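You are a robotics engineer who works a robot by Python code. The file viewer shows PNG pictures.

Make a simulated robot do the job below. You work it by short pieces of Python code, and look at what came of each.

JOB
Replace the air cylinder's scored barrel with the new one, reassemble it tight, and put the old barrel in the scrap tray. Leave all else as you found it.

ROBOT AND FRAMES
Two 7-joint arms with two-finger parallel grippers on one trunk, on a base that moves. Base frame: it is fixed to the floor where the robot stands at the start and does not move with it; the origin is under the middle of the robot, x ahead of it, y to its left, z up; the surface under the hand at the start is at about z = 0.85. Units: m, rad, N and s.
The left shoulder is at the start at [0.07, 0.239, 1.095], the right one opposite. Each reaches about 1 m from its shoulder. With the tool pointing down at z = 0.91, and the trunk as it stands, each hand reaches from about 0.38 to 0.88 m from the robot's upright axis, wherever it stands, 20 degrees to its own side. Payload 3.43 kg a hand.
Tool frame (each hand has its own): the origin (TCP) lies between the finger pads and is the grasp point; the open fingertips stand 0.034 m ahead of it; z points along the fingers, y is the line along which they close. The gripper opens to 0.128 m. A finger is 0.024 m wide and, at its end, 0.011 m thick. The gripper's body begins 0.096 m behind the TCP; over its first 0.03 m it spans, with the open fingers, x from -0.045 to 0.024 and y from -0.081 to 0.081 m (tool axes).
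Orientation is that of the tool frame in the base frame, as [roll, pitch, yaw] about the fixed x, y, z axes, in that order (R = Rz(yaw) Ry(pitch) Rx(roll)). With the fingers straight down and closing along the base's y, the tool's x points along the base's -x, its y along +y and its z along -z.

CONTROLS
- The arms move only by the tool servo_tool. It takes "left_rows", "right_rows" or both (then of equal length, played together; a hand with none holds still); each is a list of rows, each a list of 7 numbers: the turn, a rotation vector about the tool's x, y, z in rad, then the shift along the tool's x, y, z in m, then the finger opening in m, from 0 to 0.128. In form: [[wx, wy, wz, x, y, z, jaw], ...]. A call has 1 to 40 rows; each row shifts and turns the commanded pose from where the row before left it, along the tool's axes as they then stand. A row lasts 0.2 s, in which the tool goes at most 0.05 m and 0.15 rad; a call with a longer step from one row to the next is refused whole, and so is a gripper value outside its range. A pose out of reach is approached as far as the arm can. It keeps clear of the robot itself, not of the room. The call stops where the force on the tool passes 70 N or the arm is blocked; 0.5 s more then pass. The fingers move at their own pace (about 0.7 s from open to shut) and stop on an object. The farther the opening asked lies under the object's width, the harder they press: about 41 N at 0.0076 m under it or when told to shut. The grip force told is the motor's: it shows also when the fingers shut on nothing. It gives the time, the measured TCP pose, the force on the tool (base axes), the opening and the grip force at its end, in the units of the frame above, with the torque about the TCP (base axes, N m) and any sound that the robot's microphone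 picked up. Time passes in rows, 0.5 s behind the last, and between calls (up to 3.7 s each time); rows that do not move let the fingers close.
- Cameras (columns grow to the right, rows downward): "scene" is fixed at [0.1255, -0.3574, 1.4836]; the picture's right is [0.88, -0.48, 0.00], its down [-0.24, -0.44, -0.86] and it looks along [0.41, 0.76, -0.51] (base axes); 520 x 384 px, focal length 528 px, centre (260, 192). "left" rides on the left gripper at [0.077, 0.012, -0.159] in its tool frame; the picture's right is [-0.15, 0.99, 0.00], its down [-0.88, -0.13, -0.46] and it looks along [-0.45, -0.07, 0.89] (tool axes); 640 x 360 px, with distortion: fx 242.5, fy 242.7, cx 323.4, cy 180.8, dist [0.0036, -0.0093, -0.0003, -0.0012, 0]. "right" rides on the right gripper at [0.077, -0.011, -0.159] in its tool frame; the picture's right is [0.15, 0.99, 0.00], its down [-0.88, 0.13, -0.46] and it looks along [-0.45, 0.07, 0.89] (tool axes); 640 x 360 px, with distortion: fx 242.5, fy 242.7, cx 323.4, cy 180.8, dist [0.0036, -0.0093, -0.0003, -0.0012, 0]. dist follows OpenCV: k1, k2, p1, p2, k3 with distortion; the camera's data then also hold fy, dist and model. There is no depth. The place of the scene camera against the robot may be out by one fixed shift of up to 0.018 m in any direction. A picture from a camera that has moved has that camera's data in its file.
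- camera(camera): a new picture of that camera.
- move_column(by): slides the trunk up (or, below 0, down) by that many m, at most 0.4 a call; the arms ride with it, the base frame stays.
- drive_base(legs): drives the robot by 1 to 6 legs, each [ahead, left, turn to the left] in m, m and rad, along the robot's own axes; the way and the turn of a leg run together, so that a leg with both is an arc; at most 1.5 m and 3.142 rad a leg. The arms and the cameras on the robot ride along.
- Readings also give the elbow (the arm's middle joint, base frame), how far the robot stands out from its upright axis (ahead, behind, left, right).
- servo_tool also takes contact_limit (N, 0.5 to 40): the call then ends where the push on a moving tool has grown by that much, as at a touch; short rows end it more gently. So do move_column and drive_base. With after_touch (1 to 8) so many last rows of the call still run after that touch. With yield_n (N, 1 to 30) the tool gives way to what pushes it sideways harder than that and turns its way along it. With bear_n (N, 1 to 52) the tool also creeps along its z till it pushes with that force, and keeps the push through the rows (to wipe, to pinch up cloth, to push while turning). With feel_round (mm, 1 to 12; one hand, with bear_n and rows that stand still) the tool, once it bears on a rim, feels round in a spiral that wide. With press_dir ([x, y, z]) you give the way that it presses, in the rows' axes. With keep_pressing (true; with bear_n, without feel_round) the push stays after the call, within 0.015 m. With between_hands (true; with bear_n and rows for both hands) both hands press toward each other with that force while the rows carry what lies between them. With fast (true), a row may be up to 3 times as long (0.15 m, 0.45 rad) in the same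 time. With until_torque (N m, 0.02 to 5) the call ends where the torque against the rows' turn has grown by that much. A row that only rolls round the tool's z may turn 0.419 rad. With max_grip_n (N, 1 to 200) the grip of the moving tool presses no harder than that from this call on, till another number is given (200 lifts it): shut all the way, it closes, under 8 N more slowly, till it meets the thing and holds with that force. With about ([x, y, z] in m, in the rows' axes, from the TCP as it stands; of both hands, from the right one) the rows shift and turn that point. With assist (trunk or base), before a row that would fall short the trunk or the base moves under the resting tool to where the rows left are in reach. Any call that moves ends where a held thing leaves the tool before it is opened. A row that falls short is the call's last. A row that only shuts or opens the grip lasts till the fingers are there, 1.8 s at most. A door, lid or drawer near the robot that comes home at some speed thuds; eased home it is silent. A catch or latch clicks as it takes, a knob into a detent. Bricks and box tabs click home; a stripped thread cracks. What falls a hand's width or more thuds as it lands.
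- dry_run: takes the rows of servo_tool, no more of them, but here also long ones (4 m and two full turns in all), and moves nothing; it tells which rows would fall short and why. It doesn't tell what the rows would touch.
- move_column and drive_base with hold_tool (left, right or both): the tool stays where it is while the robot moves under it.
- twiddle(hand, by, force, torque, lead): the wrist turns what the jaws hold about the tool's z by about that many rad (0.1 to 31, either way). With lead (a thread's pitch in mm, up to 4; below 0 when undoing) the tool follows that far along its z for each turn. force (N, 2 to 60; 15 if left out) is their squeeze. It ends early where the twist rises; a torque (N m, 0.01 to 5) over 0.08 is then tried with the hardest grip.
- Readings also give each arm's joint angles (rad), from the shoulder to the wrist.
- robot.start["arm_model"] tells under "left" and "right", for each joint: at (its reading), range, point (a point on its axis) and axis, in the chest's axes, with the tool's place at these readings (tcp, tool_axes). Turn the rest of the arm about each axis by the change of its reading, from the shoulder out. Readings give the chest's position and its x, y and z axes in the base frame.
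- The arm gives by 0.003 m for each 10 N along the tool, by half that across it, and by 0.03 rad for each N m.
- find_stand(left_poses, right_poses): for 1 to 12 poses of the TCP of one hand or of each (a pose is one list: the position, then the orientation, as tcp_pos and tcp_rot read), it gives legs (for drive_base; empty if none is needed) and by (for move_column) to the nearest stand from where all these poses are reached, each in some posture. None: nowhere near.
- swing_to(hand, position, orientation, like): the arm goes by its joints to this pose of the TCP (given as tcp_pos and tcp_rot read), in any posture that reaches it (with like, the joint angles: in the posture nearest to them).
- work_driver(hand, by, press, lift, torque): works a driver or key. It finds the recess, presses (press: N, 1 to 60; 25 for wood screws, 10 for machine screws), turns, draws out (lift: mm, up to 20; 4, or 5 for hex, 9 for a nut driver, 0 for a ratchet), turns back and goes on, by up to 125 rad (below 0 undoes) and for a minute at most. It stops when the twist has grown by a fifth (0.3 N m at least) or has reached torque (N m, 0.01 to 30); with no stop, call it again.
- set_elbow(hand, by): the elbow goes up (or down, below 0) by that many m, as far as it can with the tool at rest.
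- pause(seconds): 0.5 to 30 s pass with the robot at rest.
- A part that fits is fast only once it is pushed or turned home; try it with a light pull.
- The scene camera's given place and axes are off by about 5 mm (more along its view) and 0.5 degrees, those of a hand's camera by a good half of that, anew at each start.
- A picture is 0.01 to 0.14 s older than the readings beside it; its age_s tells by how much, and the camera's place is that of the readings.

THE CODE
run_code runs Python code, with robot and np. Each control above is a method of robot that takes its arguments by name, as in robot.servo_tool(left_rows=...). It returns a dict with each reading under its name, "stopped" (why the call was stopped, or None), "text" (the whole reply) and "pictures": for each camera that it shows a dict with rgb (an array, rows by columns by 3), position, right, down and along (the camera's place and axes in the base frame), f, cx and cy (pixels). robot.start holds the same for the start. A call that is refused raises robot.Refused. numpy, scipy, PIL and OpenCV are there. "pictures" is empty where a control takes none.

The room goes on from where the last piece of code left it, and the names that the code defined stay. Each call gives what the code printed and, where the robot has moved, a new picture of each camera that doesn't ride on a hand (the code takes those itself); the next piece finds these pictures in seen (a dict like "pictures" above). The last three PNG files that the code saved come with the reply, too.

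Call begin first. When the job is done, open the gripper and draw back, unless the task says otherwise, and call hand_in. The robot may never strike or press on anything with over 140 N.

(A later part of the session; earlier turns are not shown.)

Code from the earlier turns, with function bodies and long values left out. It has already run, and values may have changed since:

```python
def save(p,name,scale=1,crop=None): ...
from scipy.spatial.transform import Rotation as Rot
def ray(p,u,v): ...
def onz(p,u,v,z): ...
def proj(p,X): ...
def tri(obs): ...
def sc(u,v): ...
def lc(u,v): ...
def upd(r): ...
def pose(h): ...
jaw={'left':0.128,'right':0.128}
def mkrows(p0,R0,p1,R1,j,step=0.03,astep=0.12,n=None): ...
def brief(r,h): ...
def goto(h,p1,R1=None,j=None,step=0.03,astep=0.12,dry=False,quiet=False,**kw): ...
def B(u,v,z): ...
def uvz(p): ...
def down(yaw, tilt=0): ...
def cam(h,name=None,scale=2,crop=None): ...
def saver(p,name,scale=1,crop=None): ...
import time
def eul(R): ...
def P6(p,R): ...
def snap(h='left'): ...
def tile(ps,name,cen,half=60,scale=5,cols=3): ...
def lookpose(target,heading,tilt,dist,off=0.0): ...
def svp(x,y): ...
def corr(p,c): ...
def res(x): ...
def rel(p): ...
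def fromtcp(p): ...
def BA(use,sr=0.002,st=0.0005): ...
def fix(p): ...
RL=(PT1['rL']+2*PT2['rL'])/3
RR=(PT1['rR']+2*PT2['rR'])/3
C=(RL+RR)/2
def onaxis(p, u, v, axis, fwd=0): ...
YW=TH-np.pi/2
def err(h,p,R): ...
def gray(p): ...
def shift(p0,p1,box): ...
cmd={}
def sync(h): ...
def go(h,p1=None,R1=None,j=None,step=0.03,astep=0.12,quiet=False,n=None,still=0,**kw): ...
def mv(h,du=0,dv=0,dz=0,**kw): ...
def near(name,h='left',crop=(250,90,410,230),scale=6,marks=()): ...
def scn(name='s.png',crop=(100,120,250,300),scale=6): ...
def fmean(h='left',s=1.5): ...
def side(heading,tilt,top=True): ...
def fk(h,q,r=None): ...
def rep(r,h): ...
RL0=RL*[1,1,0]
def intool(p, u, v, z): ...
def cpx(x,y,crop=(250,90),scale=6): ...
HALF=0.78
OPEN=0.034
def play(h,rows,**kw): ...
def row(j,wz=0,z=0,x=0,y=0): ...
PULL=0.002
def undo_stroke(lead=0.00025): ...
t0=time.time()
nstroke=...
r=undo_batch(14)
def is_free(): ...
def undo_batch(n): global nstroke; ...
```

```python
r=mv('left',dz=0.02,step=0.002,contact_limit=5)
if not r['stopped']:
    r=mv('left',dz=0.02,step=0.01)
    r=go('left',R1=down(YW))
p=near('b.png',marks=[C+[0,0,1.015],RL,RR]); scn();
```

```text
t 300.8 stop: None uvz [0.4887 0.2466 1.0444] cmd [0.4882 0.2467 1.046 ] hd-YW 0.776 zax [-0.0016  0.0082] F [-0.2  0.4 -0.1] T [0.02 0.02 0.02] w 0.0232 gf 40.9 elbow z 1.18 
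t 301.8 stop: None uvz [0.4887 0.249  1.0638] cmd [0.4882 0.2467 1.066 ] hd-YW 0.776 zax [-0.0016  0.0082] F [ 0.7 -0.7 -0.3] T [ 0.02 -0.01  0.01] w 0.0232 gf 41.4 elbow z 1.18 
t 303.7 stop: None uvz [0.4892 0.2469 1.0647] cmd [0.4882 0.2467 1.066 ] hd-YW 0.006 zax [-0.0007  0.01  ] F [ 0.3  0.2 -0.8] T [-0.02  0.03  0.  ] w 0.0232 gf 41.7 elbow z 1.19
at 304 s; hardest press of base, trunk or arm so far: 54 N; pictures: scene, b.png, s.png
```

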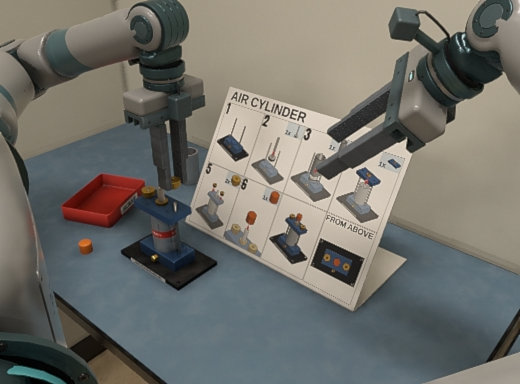

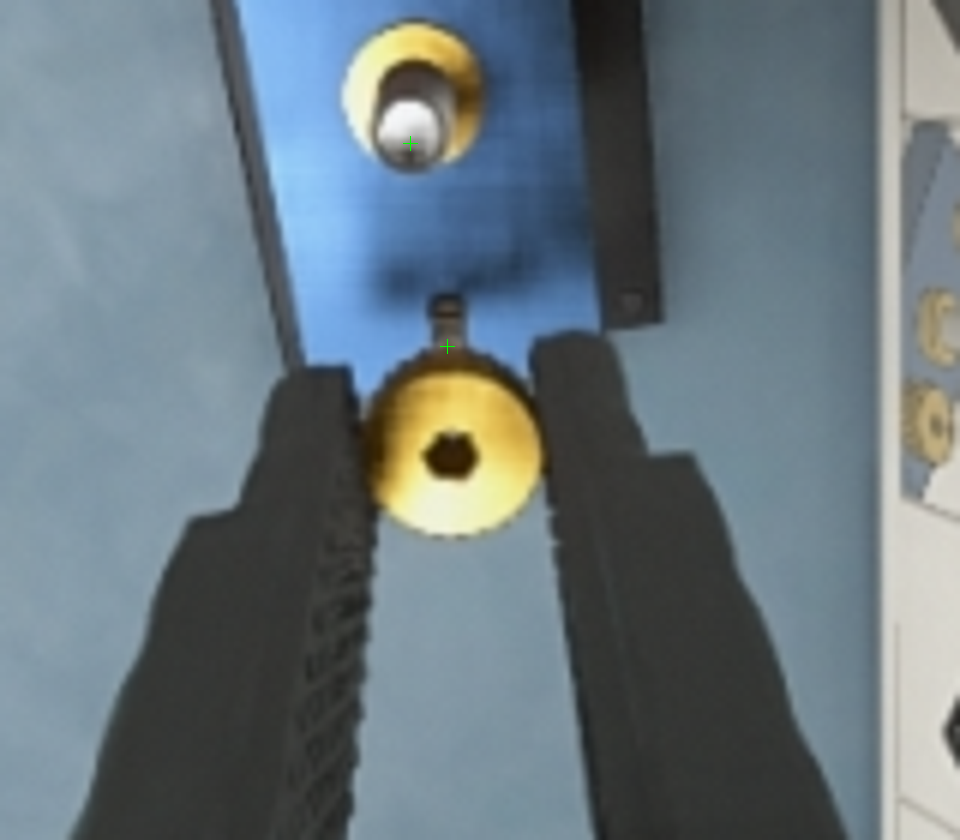

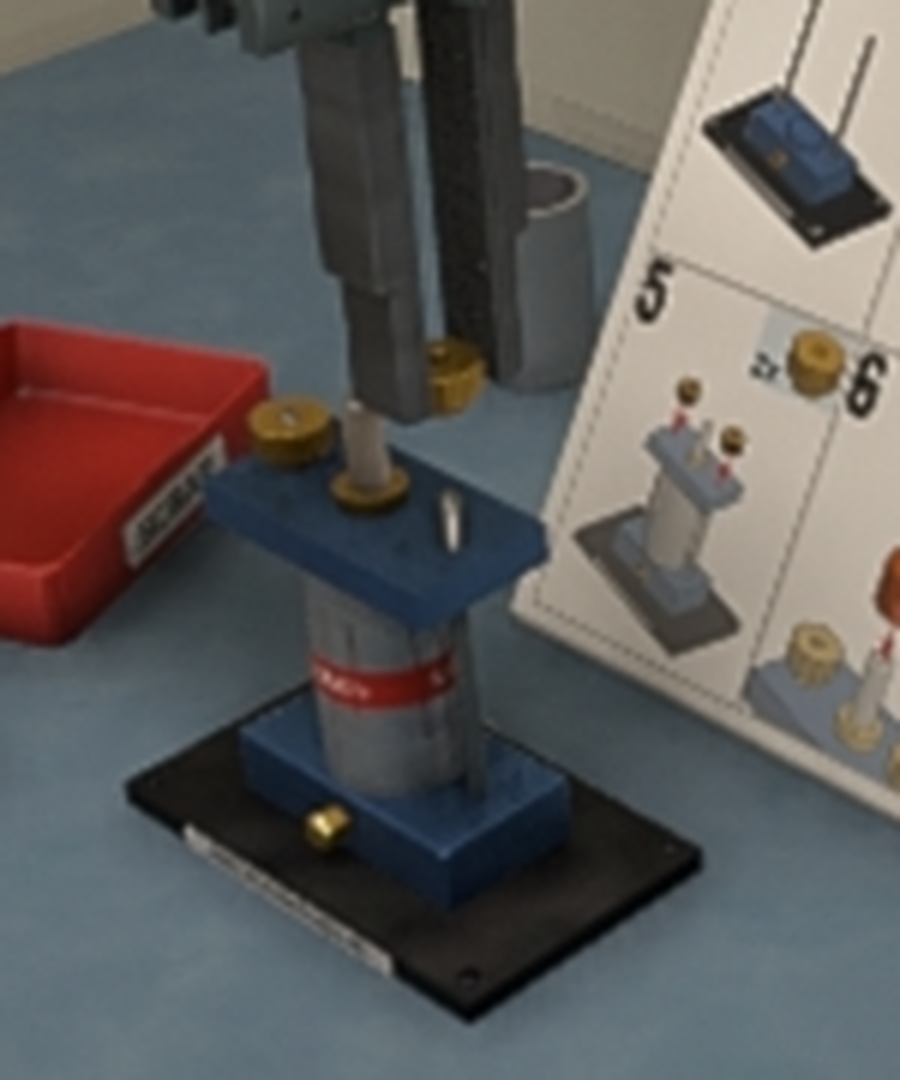

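```python
NUT_ref=p
PN1=B(0.475,0.415,0); PN2=B(0.555,0.42,0)
def putdown(P,ztouch,open_to,lift=0.05):
    r=go('left',P+[0,0,cmd['left'][0][2]],down(YW),quiet=True)
    r=go('left',P+[0,0,ztouch+0.05],quiet=True)
    r=go('left',P+[0,0,ztouch+0.008],step=0.01,contact_limit=4)
    if r['stopped']: return None
    r=go('left',P+[0,0,ztouch-0.008],step=0.001,contact_limit=3)
    if not r['stopped']: print('no touch'); return None
    held=snap(); z=held['tcp'][2]
    return held
h=putdown(PN1,0.891,0.036)
p=near('a.png'); cam('left','l.png',2);
```

```text
t 310.0 stop: None uvz [0.4763 0.4161 0.9005] cmd [0.475 0.415 0.899] hd-YW 0.000 zax [-0.0004  0.007 ] F [-0.9  0.5  0.1] T [ 0.02  0.02 -0.01] w 0.0232 gf 40.9 elbow z 1.29 
t 313.4 stop: touch stopped in row 15  uvz [0.4757 0.4152 0.8901] cmd [0.4757 0.4152 0.8901] hd-YW 0.000 zax [-0.0004  0.007 ] F [ 0.5 -0.1  0.5] T [-0.01  0.04  0.  ] w 0.0232 gf 41.0 elbow z 1.29
at 313 s; hardest press of base, trunk or arm so far: 54 N; pictures: scene, a.png, l.png
```

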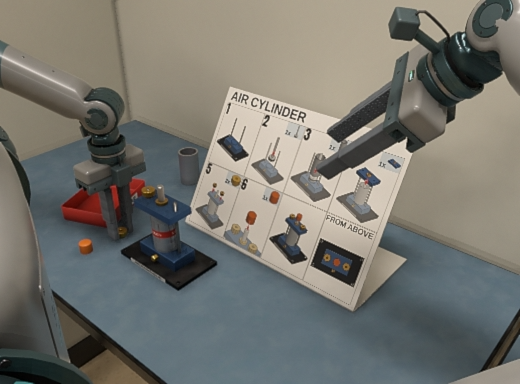

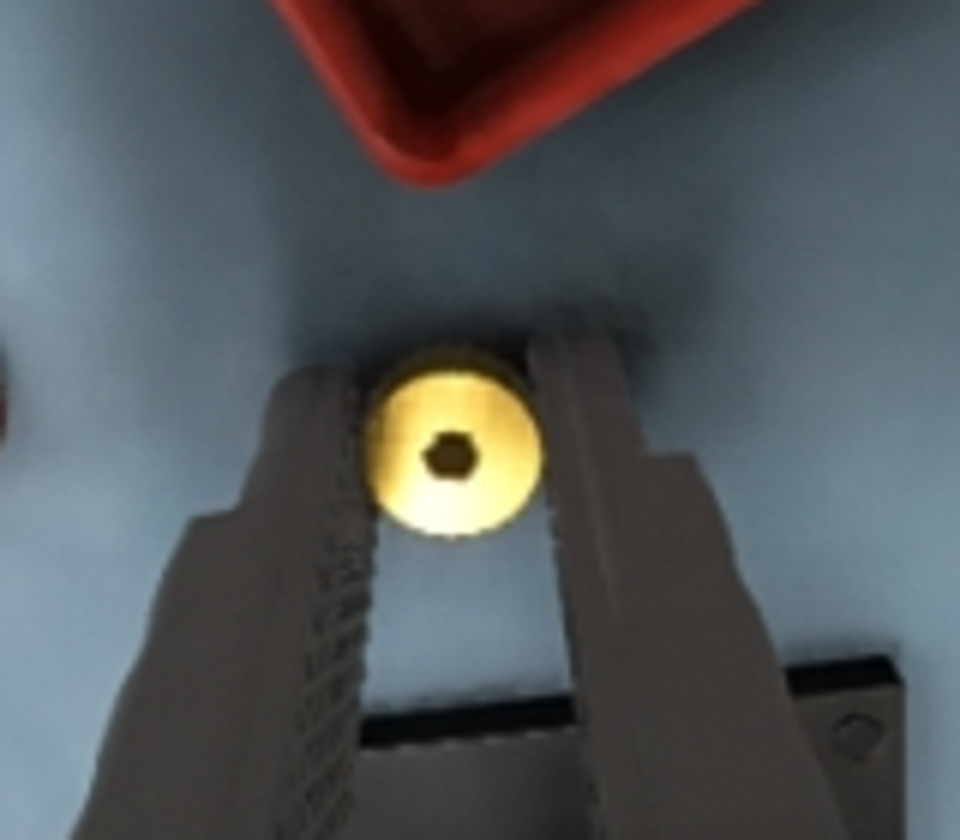

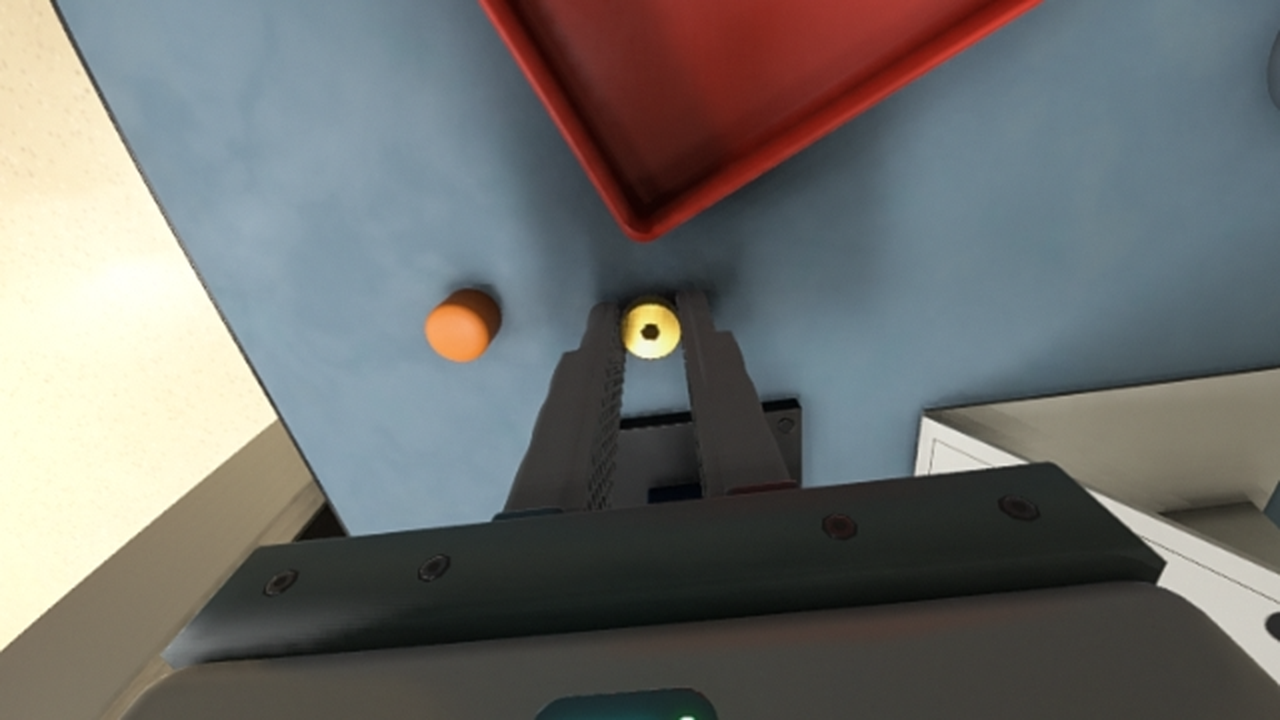

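```python
N1_held=h
r=go('left',j=0.028,still=1,quiet=True); r=go('left',j=0.036,still=1,quiet=True)
r=mv('left',dz=0.03,step=0.01); N1_up=near('a.png')
r=go('left',PN1+[0,0,1.07],down(YW),quiet=True)
r=go('left',RL0+[0,0,1.07],down(YW),quiet=True)
r=go('left',RL0+[0,0,1.035],step=0.015)
r=go('left',RL0+[0,0,1.018],step=0.005,contact_limit=4)
p=near('b.png',marks=[C+[0,0,1.015],RL,RR])
```

```text
t 316.4 stop: None uvz [0.4758 0.4172 0.9195] cmd [0.4757 0.4152 0.9201] hd-YW -0.001 zax [-0.0016  0.004 ] F [-0.1  0.3  0.2] T [-0.01  0.   -0.03] w 0.0361 gf 0.2 elbow z 1.31 
t 320.2 stop: None uvz [0.4888 0.3247 1.034 ] cmd [0.4883 0.3214 1.035 ] hd-YW -0.002 zax [ 0.0006 -0.    ] F [-0.5  0.2  0.3] T [ 0.   -0.02  0.  ] w 0.0361 gf 0.0 elbow z 1.27 
t 321.6 stop: None uvz [0.4882 0.322  1.0166] cmd [0.4883 0.3214 1.018 ] hd-YW 0.000 zax [0.0026 0.    ] F [-0.3  0.1 -0.2] T [-0.01 -0.02 -0.01] w 0.0361 gf 0.1 elbow z 1.27
at 322 s; hardest press of base, trunk or arm so far: 54 N; pictures: scene, a.png, b.png
```

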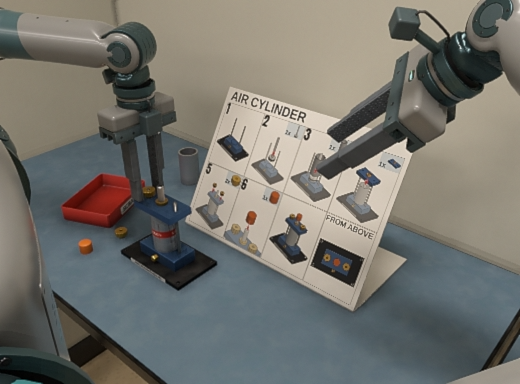

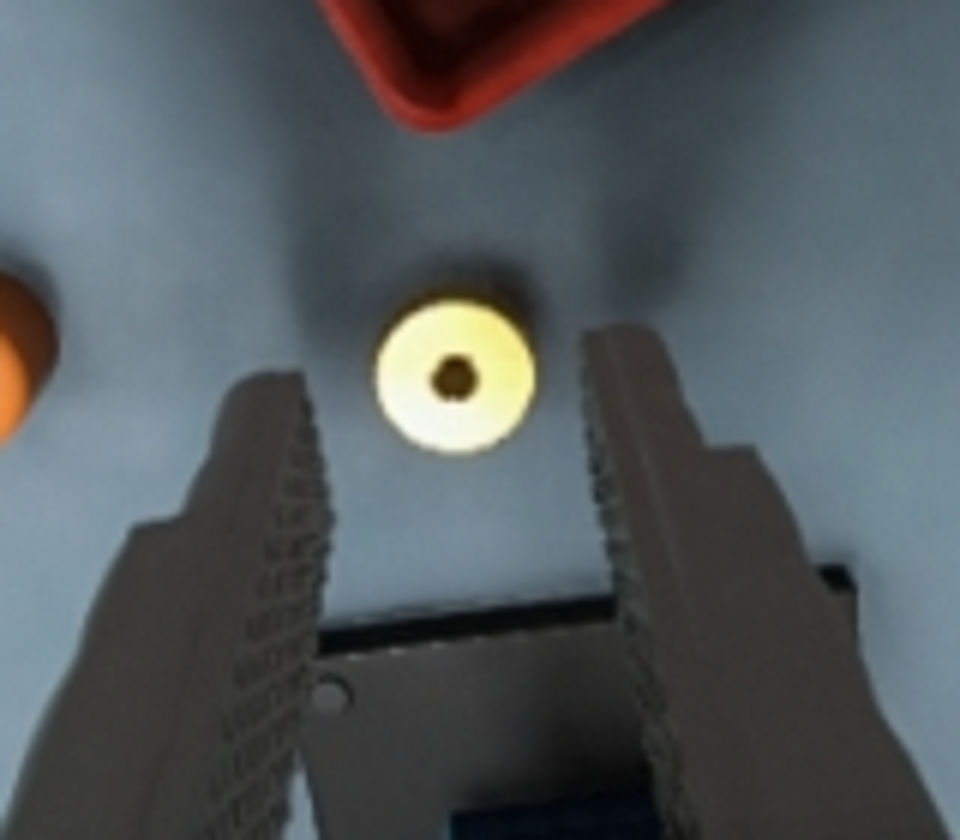

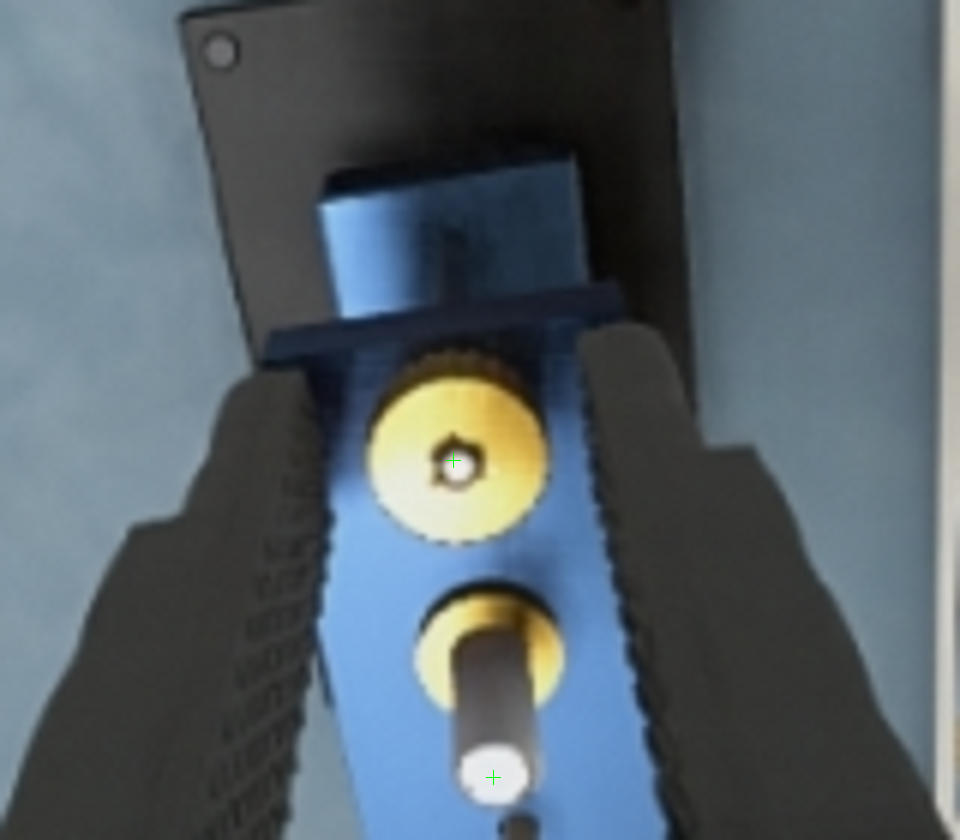

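```python
r=mv('left',du=0.0003,dv=-0.0006,dz=0.0003,quiet=True)
r=go('left',R1=down(YW-HALF),j=OPEN,still=1)
r=play('left',[row(0),row(0),row(0,z=-PULL)]+[row(0,wz=-2*HALF/6)]*6+[row(0)]*4); rep(r,'left')
nstroke=2
print(undo_batch(18))
p=near('b.png',marks=[C+[0,0,1.015],RL,RR]);
```

```text
t 323.8 stop: None uvz [0.488  0.3229 1.0171] cmd [0.4886 0.3208 1.0183] hd-YW -0.774 zax [0.0011 0.0003] F [-0.1  1.1 -0.2] T [ 0.02  0.03 -0.03] w 0.0337 gf 0.0 elbow z 1.27 
t 326.7 stop: None uvz [0.4869 0.3225 1.0183] cmd [0.4886 0.3208 1.0203] hd-YW 0.785 zax [ 0.0025 -0.0017] F [-0.3 -2.1 -4.2] T [ 0.04 -0.08 -0.05] w 0.0232 gf 41.0 elbow z 1.27 
3 z 1.0188 cmd 1.0206 F [-2.3 -0.1 -3.9] Tz 0.0 w 0.0232 []
4 z 1.0184 cmd 1.0208 F [-3.6 -1.6 -5. ] Tz -0.04 w 0.0232 []
5 z 1.02 cmd 1.0211 F [-1.8 -4.  -5. ] Tz -0.03 w 0.0232 []
6 z 1.0173 cmd 1.0213 F [-5.8 -2.4 -3.9] Tz -0.04 w 0.0232 []
7 z 1.0172 cmd 1.0216 F [-2.1 -4.4 -5.5] Tz -0.02 w 0.0232 []
8 z 1.0173 cmd 1.0218 F [-4.3 -1.4 -4.9] Tz -0.05 w 0.0235 []
9 z 1.0188 cmd 1.0221 F [-3.2 -5.4 -3.2] Tz 0.01 w 0.0235 []
10 z 1.0192 cmd 1.0223 F [-2.8 -4.6 -5.1] Tz -0.03 w 0.0235 []
11 z 1.0193 cmd 1.0226 F [-3.4 -3.5 -5. ] Tz -0.06 w 0.0233 []
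12 z 1.0192 cmd 1.0228 F [-3.4 -1.9 -5.6] Tz -0.02 w 0.0233 []
13 z 1.0201 cmd 1.0231 F [-4.  -2.7 -9.1] Tz 0.0 w 0.0229 []
14 z 1.0204 cmd 1.0233 F [-0.7 -2.8 -3.1] Tz -0.02 w 0.0229 []
15 z 1.0201 cmd 1.0236 F [-4.5 -1.7 -5.8] Tz 0.04 w 0.0229 []
16 z 1.02 cmd 1.0238 F [-2.3 -0.3 -6.5] Tz 0.01 w 0.0229 []
17 z 1.0221 cmd 1.0241 F [-2.3 -2.7  0.7] Tz -0.05 w 0.0229 []
   test lift Fz -1.2 z 1.0247
free
at 411 s; hardest press of base, trunk or arm so far: 54 N; pictures: scene, b.png
```

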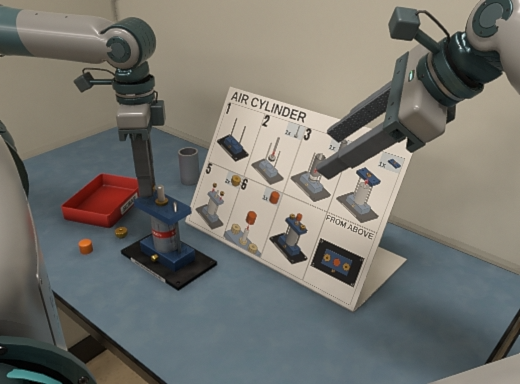

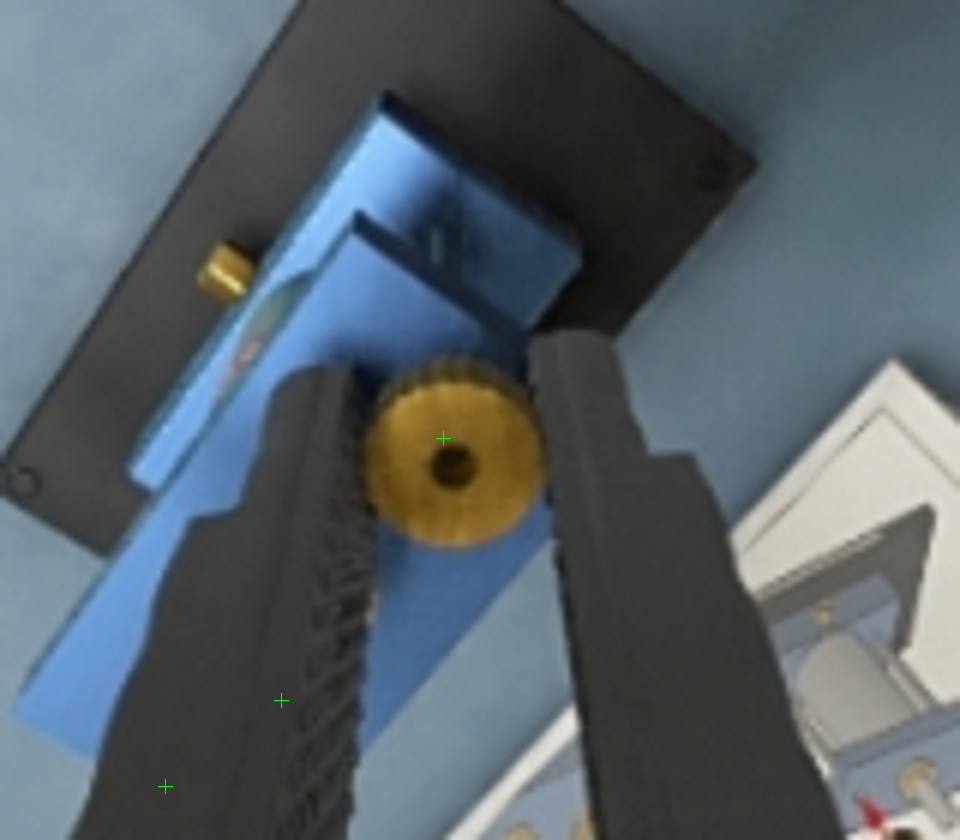

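```python
r=mv('left',dz=0.02,step=0.002,contact_limit=5)
assert not r['stopped']
r=mv('left',dz=0.025,step=0.01,quiet=True)
r=go('left',R1=down(YW))
NUT2_ref=near('b.png',marks=[C+[0,0,1.015],RL,RR])
N2_held=putdown(PN2,0.890,0.036)
assert N2_held is not None
r=go('left',j=0.028,still=1,quiet=True); r=go('left',j=0.036,still=1,quiet=True)
r=mv('left',dz=0.03,step=0.01); N2_up=near('a.png')
r=go('left',PN2+[0,0,1.07],down(YW),quiet=True)
r=go('left',C+[0,0,1.07],down(YW),j=0.07)
r=go('left',C+[0,0,1.03],down(YW),step=0.015)
p=near('c.png',crop=(240,70,420,230),marks=[C+[0,0,1.015],RL,RR])
```

```text
t 413.5 stop: None uvz [0.4891 0.3228 1.0455] cmd [0.4886 0.3208 1.0461] hd-YW 0.782 zax [ 0.0031 -0.004 ] F [0.2 0.2 0. ] T [-0.01 -0.02  0.  ] w 0.0229 gf 41.5 elbow z 1.28 
t 416.4 stop: None uvz [0.4888 0.3234 1.0687] cmd [0.4886 0.3208 1.0711] hd-YW 0.004 zax [-0.0036 -0.003 ] F [ 0.7 -0.1 -1.1] T [0.02 0.   0.03] w 0.0229 gf 40.8 elbow z 1.26 
t 421.5 stop: None uvz [0.5547 0.4237 0.8963] cmd [0.555 0.42  0.898] hd-YW 0.003 zax [-0.0026 -0.003 ] F [-0.  -0.1  0.3] T [ 0.02 -0.01  0.01] w 0.0229 gf 40.6 elbow z 1.26 
t 424.2 stop: touch stopped in row 11  uvz [0.5554 0.423  0.8889] cmd [0.5554 0.423  0.8889] hd-YW 0.003 zax [-0.0026 -0.003 ] F [-0.7  0.2  1.5] T [-0.   -0.03  0.  ] w 0.0229 gf 40.8 elbow z 1.26 
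t 427.0 stop: None uvz [0.5567 0.4233 0.9178] cmd [0.5554 0.423  0.9189] hd-YW 0.003 zax [-0.0036 -0.002 ] F [ 0.2  0.5 -0.1] T [-0.01 -0.01  0.02] w 0.0361 gf 0.1 elbow z 1.27 
t 430.5 stop: None uvz [0.4891 0.283  1.0704] cmd [0.4883 0.2841 1.07  ] hd-YW 0.006 zax [0.0036 0.004 ] F [ 0.5  1.2 -0.5] T [0.   0.   0.01] w 0.0705 gf 0.0 elbow z 1.20 
t 431.6 stop: None uvz [0.4872 0.2831 1.0291] cmd [0.4883 0.2841 1.03  ] hd-YW 0.004 zax [0.0006 0.002 ] F [0.1 0.4 0.2] T [ 0.03 -0.03 -0.02] w 0.0705 gf 0.1 elbow z 1.21
at 432 s; hardest press of base, trunk or arm so far: 54 N; pictures: scene, b.png, a.png, c.png
```

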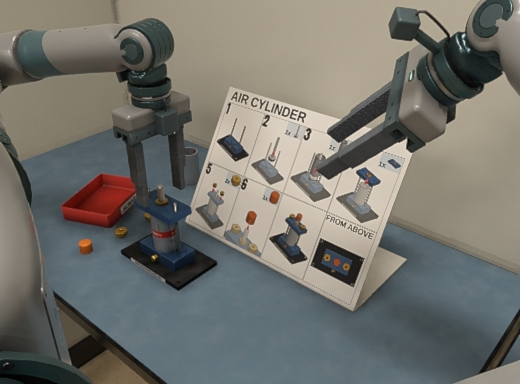

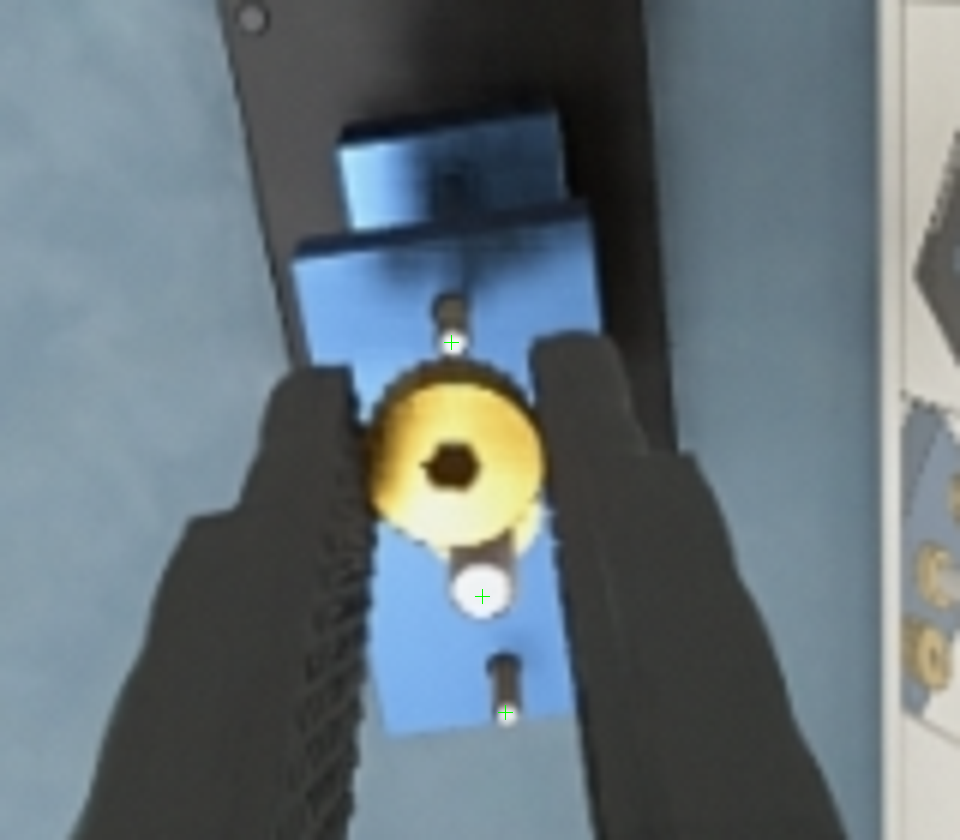

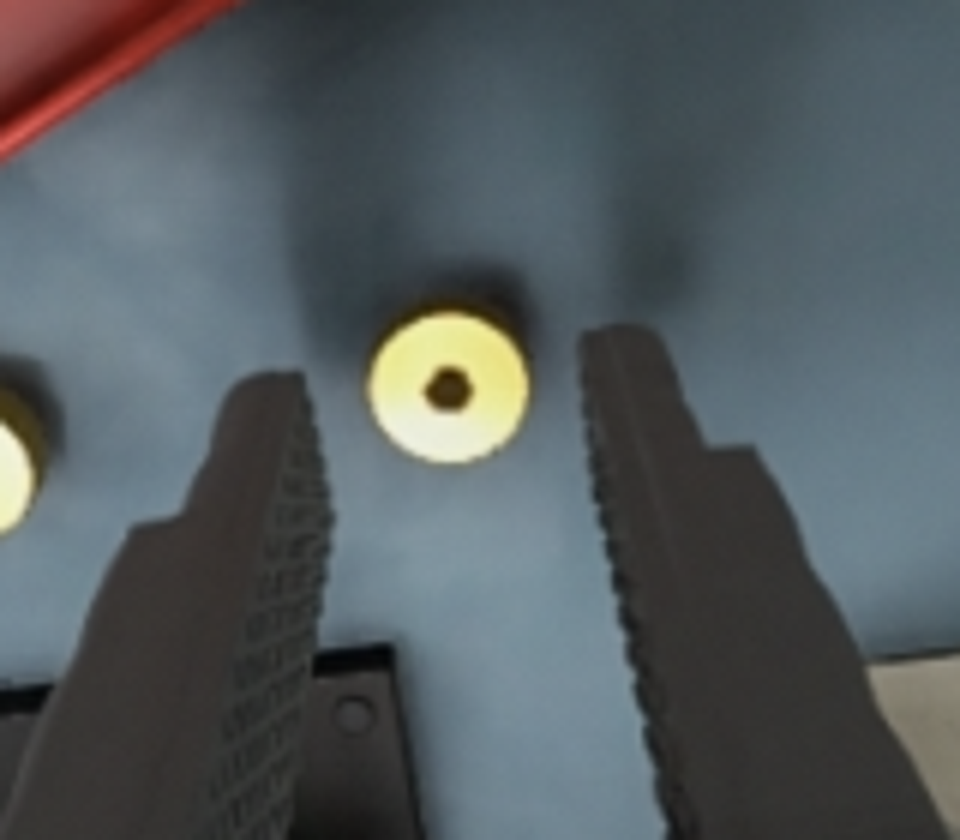

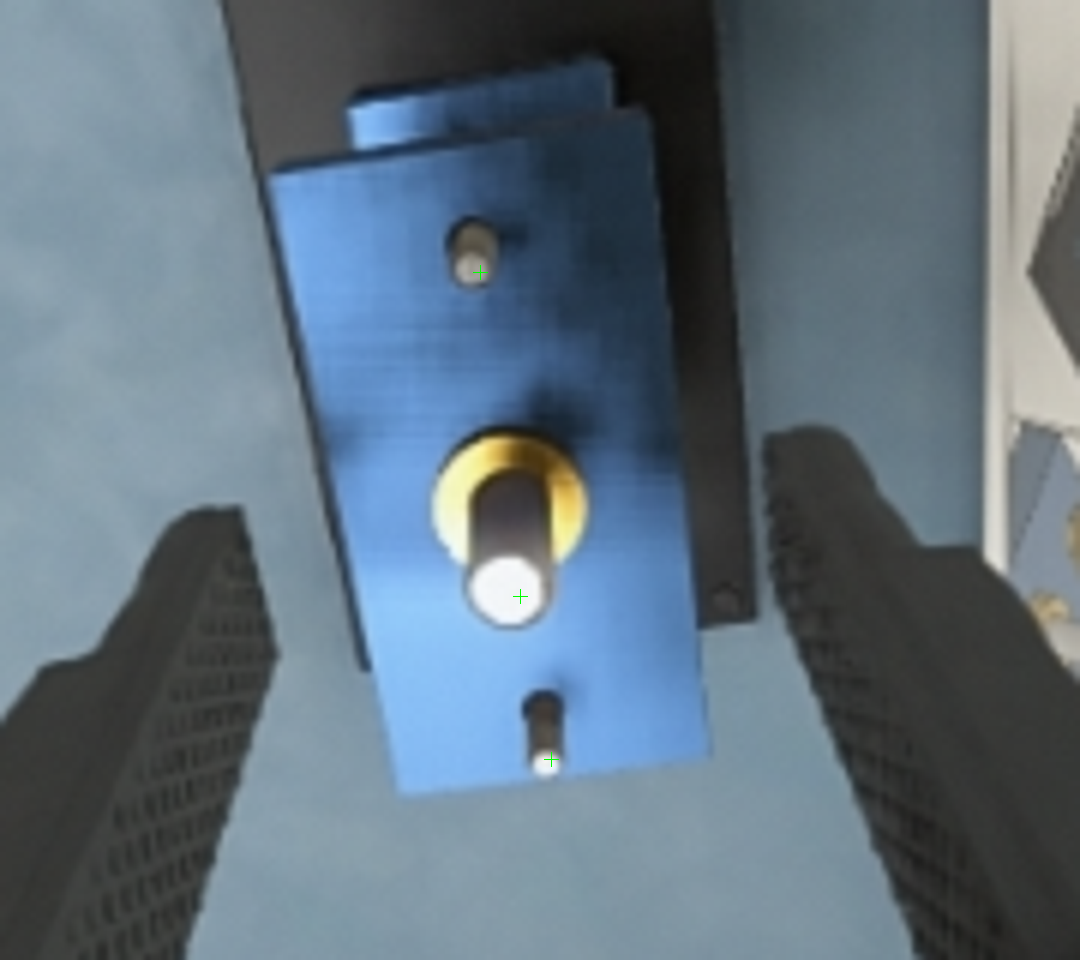

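```python
r=go('left',C+[0,0,0.999]+B(-0.0003,0,0),step=0.006,contact_limit=4)
r=go('left',j=0.055,still=1,quiet=True)
r=go('left',j=0.0,still=2); print(fmean())
CAP_seq=[near('a.png',crop=(240,70,420,260),scale=5)]
for i in range(3):
    r=mv('left',dz=0.003,step=0.001,still=2,contact_limit=8)
    CAP_seq.append(snap())
    if r['stopped']: break
p=near('b.png',crop=(240,70,420,260),scale=5); scn();
```

```text
t 433.3 stop: None uvz [0.4862 0.282  0.998 ] cmd [0.488  0.2841 0.999 ] hd-YW 0.006 zax [0.0006 0.002 ] F [-0.1 -0.7  0. ] T [ 0.   -0.02  0.01] w 0.0705 gf 0.1 elbow z 1.21 
t 435.0 stop: None uvz [0.4882 0.2822 0.9989] cmd [0.488  0.2841 0.999 ] hd-YW 0.007 zax [0.0086 0.0041] F [ 4.2  0.4 -0.2] T [ 0.01 -0.04  0.05] w 0.0515 gf 41.1 elbow z 1.21 
(array([ 5.3374, -0.2874, -0.3   ]), array([ 0.0141, -0.048 ,  0.08  ]))
t 437.9 stop: None uvz [0.4883 0.2823 1.0007] cmd [0.488  0.2841 1.002 ] hd-YW 0.005 zax [0.0066 0.003 ] F [ 2.5 -0.7 -2.8] T [ 0.01 -0.06  0.1 ] w 0.0515 gf 41.2 elbow z 1.21 
t 439.1 stop: None uvz [0.4883 0.2837 1.0036] cmd [0.488  0.2841 1.005 ] hd-YW 0.005 zax [0.0066 0.003 ] F [ 3.9  0.4 -3.2] T [-0.01 -0.04  0.12] w 0.0515 gf 41.4 elbow z 1.21 
t 440.3 stop: None uvz [0.488  0.2828 1.0047] cmd [0.488  0.2841 1.008 ] hd-YW 0.007 zax [0.0086 0.0041] F [ 5.1 -0.1 -4.1] T [-0.01 -0.18  0.05] w 0.0515 gf 40.9 elbow z 1.21
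at 440 s; hardest press of base, trunk or arm so far: 54 N; pictures: scene, a.png, b.png, s.png
```

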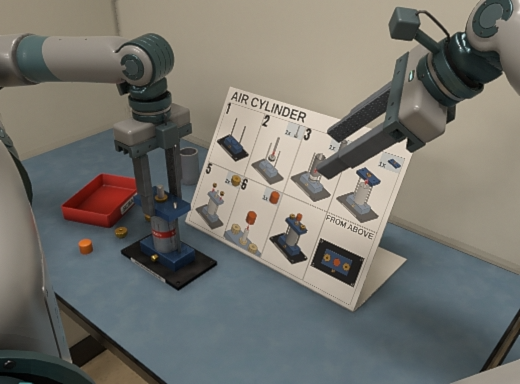

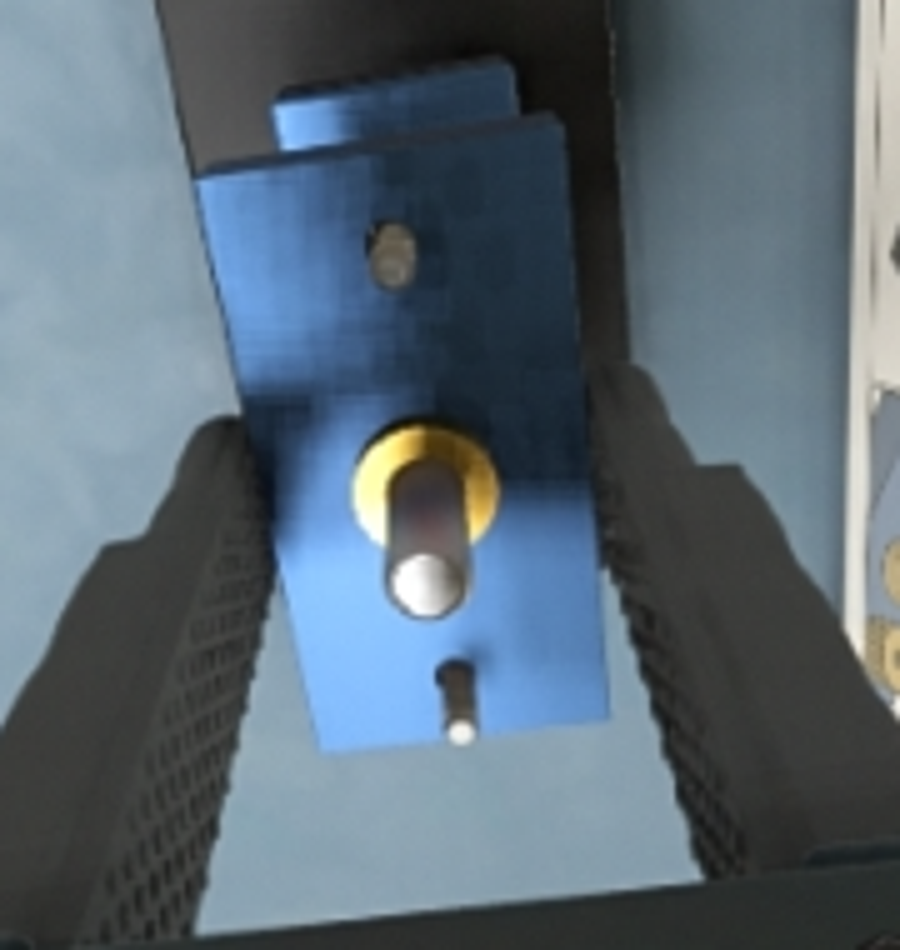

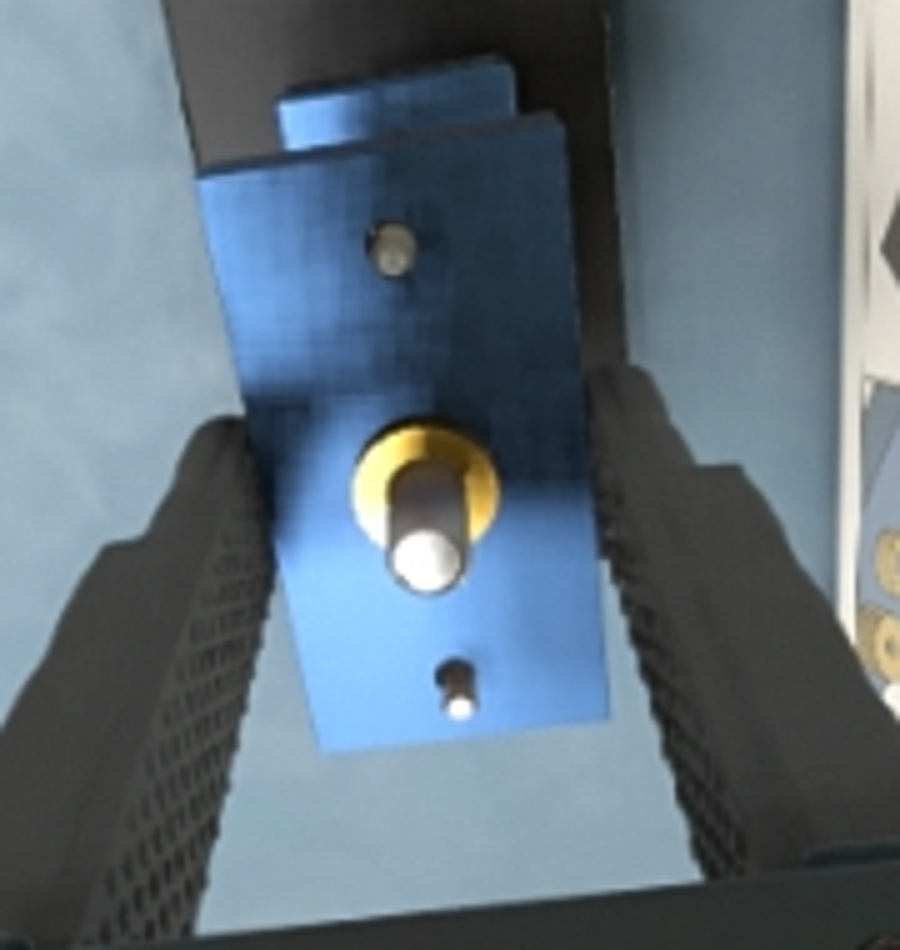

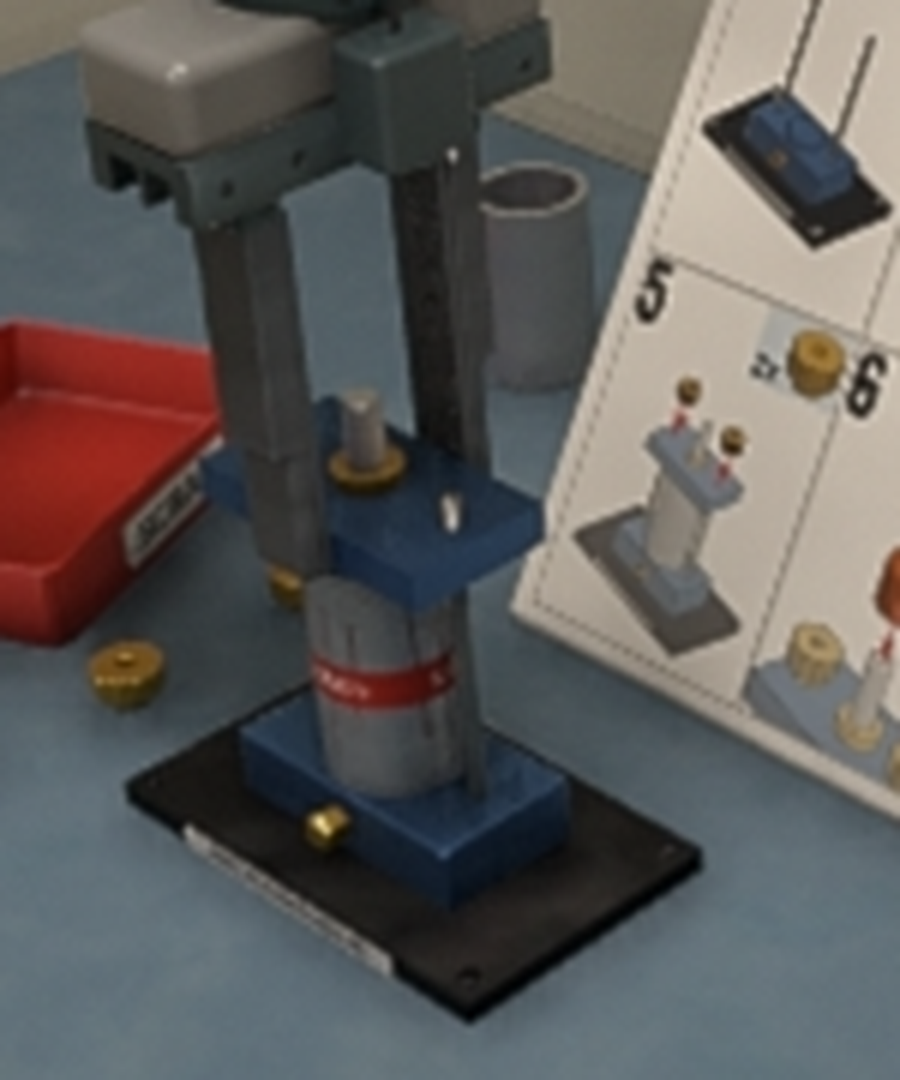

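```python
r=mv('left',du=0.0008,R1=down(YW+0.003),still=3)
for i in range(9):
    F=uvz(np.array(r['left_contact_force']))
    c=np.clip(F[:2]*0.00012,-0.0005,0.0005)*(abs(F[:2])>1.5)
    r=mv('left',du=c[0],dv=c[1],dz=0.006,step=0.002,still=3,contact_limit=6)
    CAP_seq.append(snap())
    if r['stopped']: break
p=near('b.png',crop=(240,70,420,260),scale=5); scn();
```

```text
t 441.2 stop: None uvz [0.4871 0.2827 1.006 ] cmd [0.4888 0.2841 1.008 ] hd-YW 0.005 zax [0.0036 0.005 ] F [ 1.1  1.4 -2.6] T [ 0.03 -0.02  0.06] w 0.0515 gf 41.1 elbow z 1.21 
t 442.8 stop: None uvz [0.4869 0.2838 1.0123] cmd [0.4888 0.2841 1.014 ] hd-YW 0.003 zax [0.0046 0.    ] F [ 0.9 -1.1 -1.9] T [-0.01  0.03 -0.03] w 0.0515 gf 40.5 elbow z 1.21 
t 444.4 stop: None uvz [0.4873 0.2823 1.0185] cmd [0.4888 0.2841 1.02  ] hd-YW 0.006 zax [0.0056 0.001 ] F [ 2.1 -0.1 -3.2] T [ 0.06 -0.06  0.06] w 0.0515 gf 41.1 elbow z 1.21 
t 446.0 stop: None uvz [0.4892 0.2833 1.0242] cmd [0.489  0.2841 1.026 ] hd-YW 0.000 zax [0.0056 0.002 ] F [ 0.2 -1.4 -2. ] T [-0.05  0.04 -0.03] w 0.0515 gf 40.9 elbow z 1.21 
t 447.6 stop: None uvz [0.4892 0.2829 1.0316] cmd [0.489  0.2841 1.032 ] hd-YW 0.004 zax [0.0036 0.003 ] F [-0.2 -0.5 -1.6] T [-0.01  0.03  0.04] w 0.0515 gf 41.4 elbow z 1.21 
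t 449.2 stop: None uvz [0.4874 0.2834 1.0372] cmd [0.489  0.2841 1.038 ] hd-YW 0.004 zax [0.0036 0.003 ] F [ 0.1  0.7 -1.7] T [ 0.03  0.01 -0.02] w 0.0515 gf 41.3 elbow z 1.21 
t 451.2 stop: None uvz [0.4874 0.282  1.043 ] cmd [0.489  0.2841 1.044 ] hd-YW 0.003 zax [0.0046 0.003 ] F [ 0.2 -0.2 -2.8] T [-0.01 -0.03 -0.01] w 0.0515 gf 41.3 elbow z 1.20 
t 452.7 stop: None uvz [0.4887 0.2836 1.0482] cmd [0.489  0.2841 1.05  ] hd-YW 0.003 zax [0.0046 0.003 ] F [-0.4  0.3 -1.8] T [ 0.   -0.02  0.02] w 0.0515 gf 41.1 elbow z 1.21 
t 454.3 stop: None uvz [0.4889 0.2837 1.055 ] cmd [0.489  0.2841 1.056 ] hd-YW 0.003 zax [0.0046 0.003 ] F [ 0.6 -0.3 -2.5] T [-0.01  0.01  0.03] w 0.0515 gf 41.0 elbow z 1.20 
t 455.9 stop: None uvz [0.4873 0.2826 1.0607] cmd [0.489  0.2841 1.062 ] hd-YW 0.003 zax [0.0056 0.003 ] F [-0.3 -0.2 -2.2] T [-0.04  0.    0.02] w 0.0515 gf 40.9 elbow z 1.21
at 456 s; hardest press of base, trunk or arm so far: 54 N; pictures: scene, b.png, s.png
```

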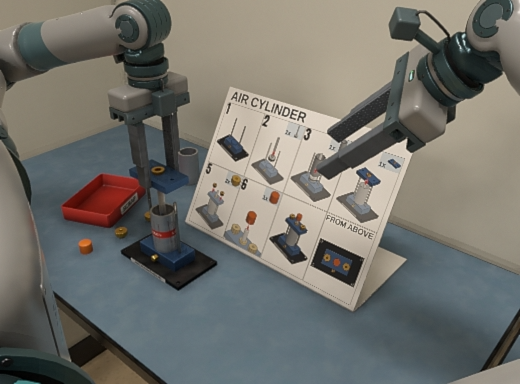

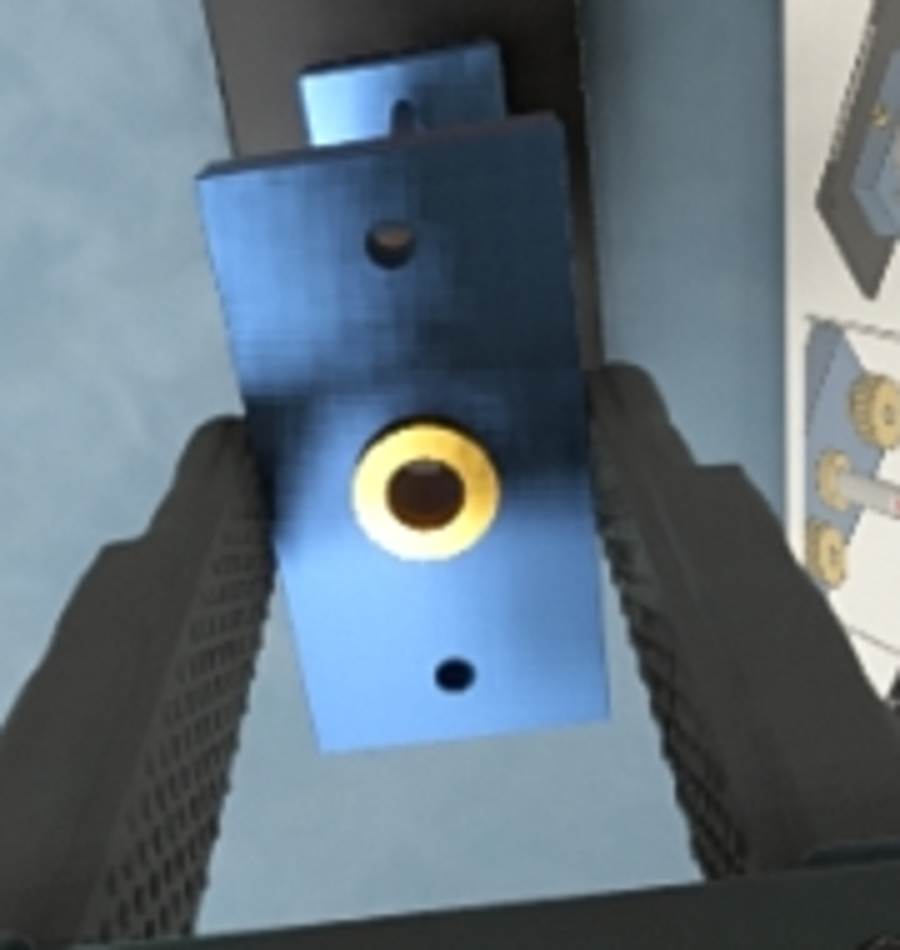

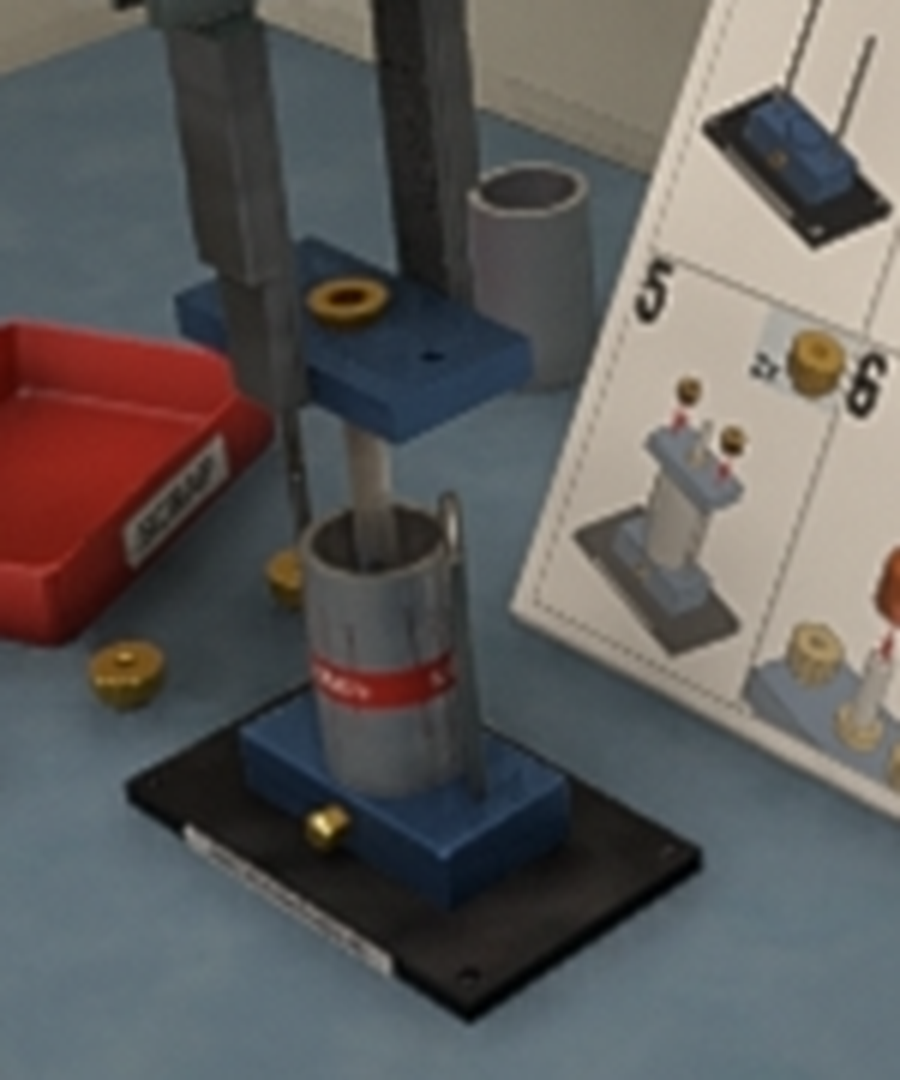

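```python
CAP_cmd=cmd['left']
r=mv('left',dz=0.02,step=0.005,contact_limit=5); CAP_seq.append(snap())
PC=B(0.372,0.535,0)
goto('left',PC+[0,0,0.885],down(YW),dry=True)
r=go('left',PC+[0,0,1.085],down(YW))
r=go('left',PC+[0,0,0.95],down(YW)); print(r['left_joint angles'],uvz(np.array(r['left_elbow'])))
p=snap(); save(p,'l.png',2)
```

```text
t 457.4 stop: None uvz [0.4872 0.2823 1.0813] cmd [0.489  0.2841 1.082 ] hd-YW 0.000 zax [0.0046 0.002 ] F [ 0.2  0.2 -2.3] T [-0.01  0.01  0.  ] w 0.0515 gf 41.2 elbow z 1.20 
every row is in reach
t 459.9 stop: None uvz [0.3709 0.5346 1.0843] cmd [0.372 0.535 1.085] hd-YW 0.000 zax [0.0046 0.002 ] F [ 0.   0.3 -1.3] T [-0.02 -0.    0.01] w 0.0515 gf 41.5 elbow z 1.36 
t 461.4 stop: None uvz [0.3709 0.5351 0.9487] cmd [0.372 0.535 0.95 ] hd-YW 0.000 zax [0.0046 0.002 ] F [-0.3  0.  -2.5] T [ 0.01 -0.01 -0.03] w 0.0515 gf 41.0 elbow z 1.32 
[1.148, 2.248, -1.559, 2.248, 1.571, -1.15, -1.21] [0.0645 0.6092 1.322 ]
at 461 s; hardest press of base, trunk or arm so far: 54 N; pictures: scene, l.png
```

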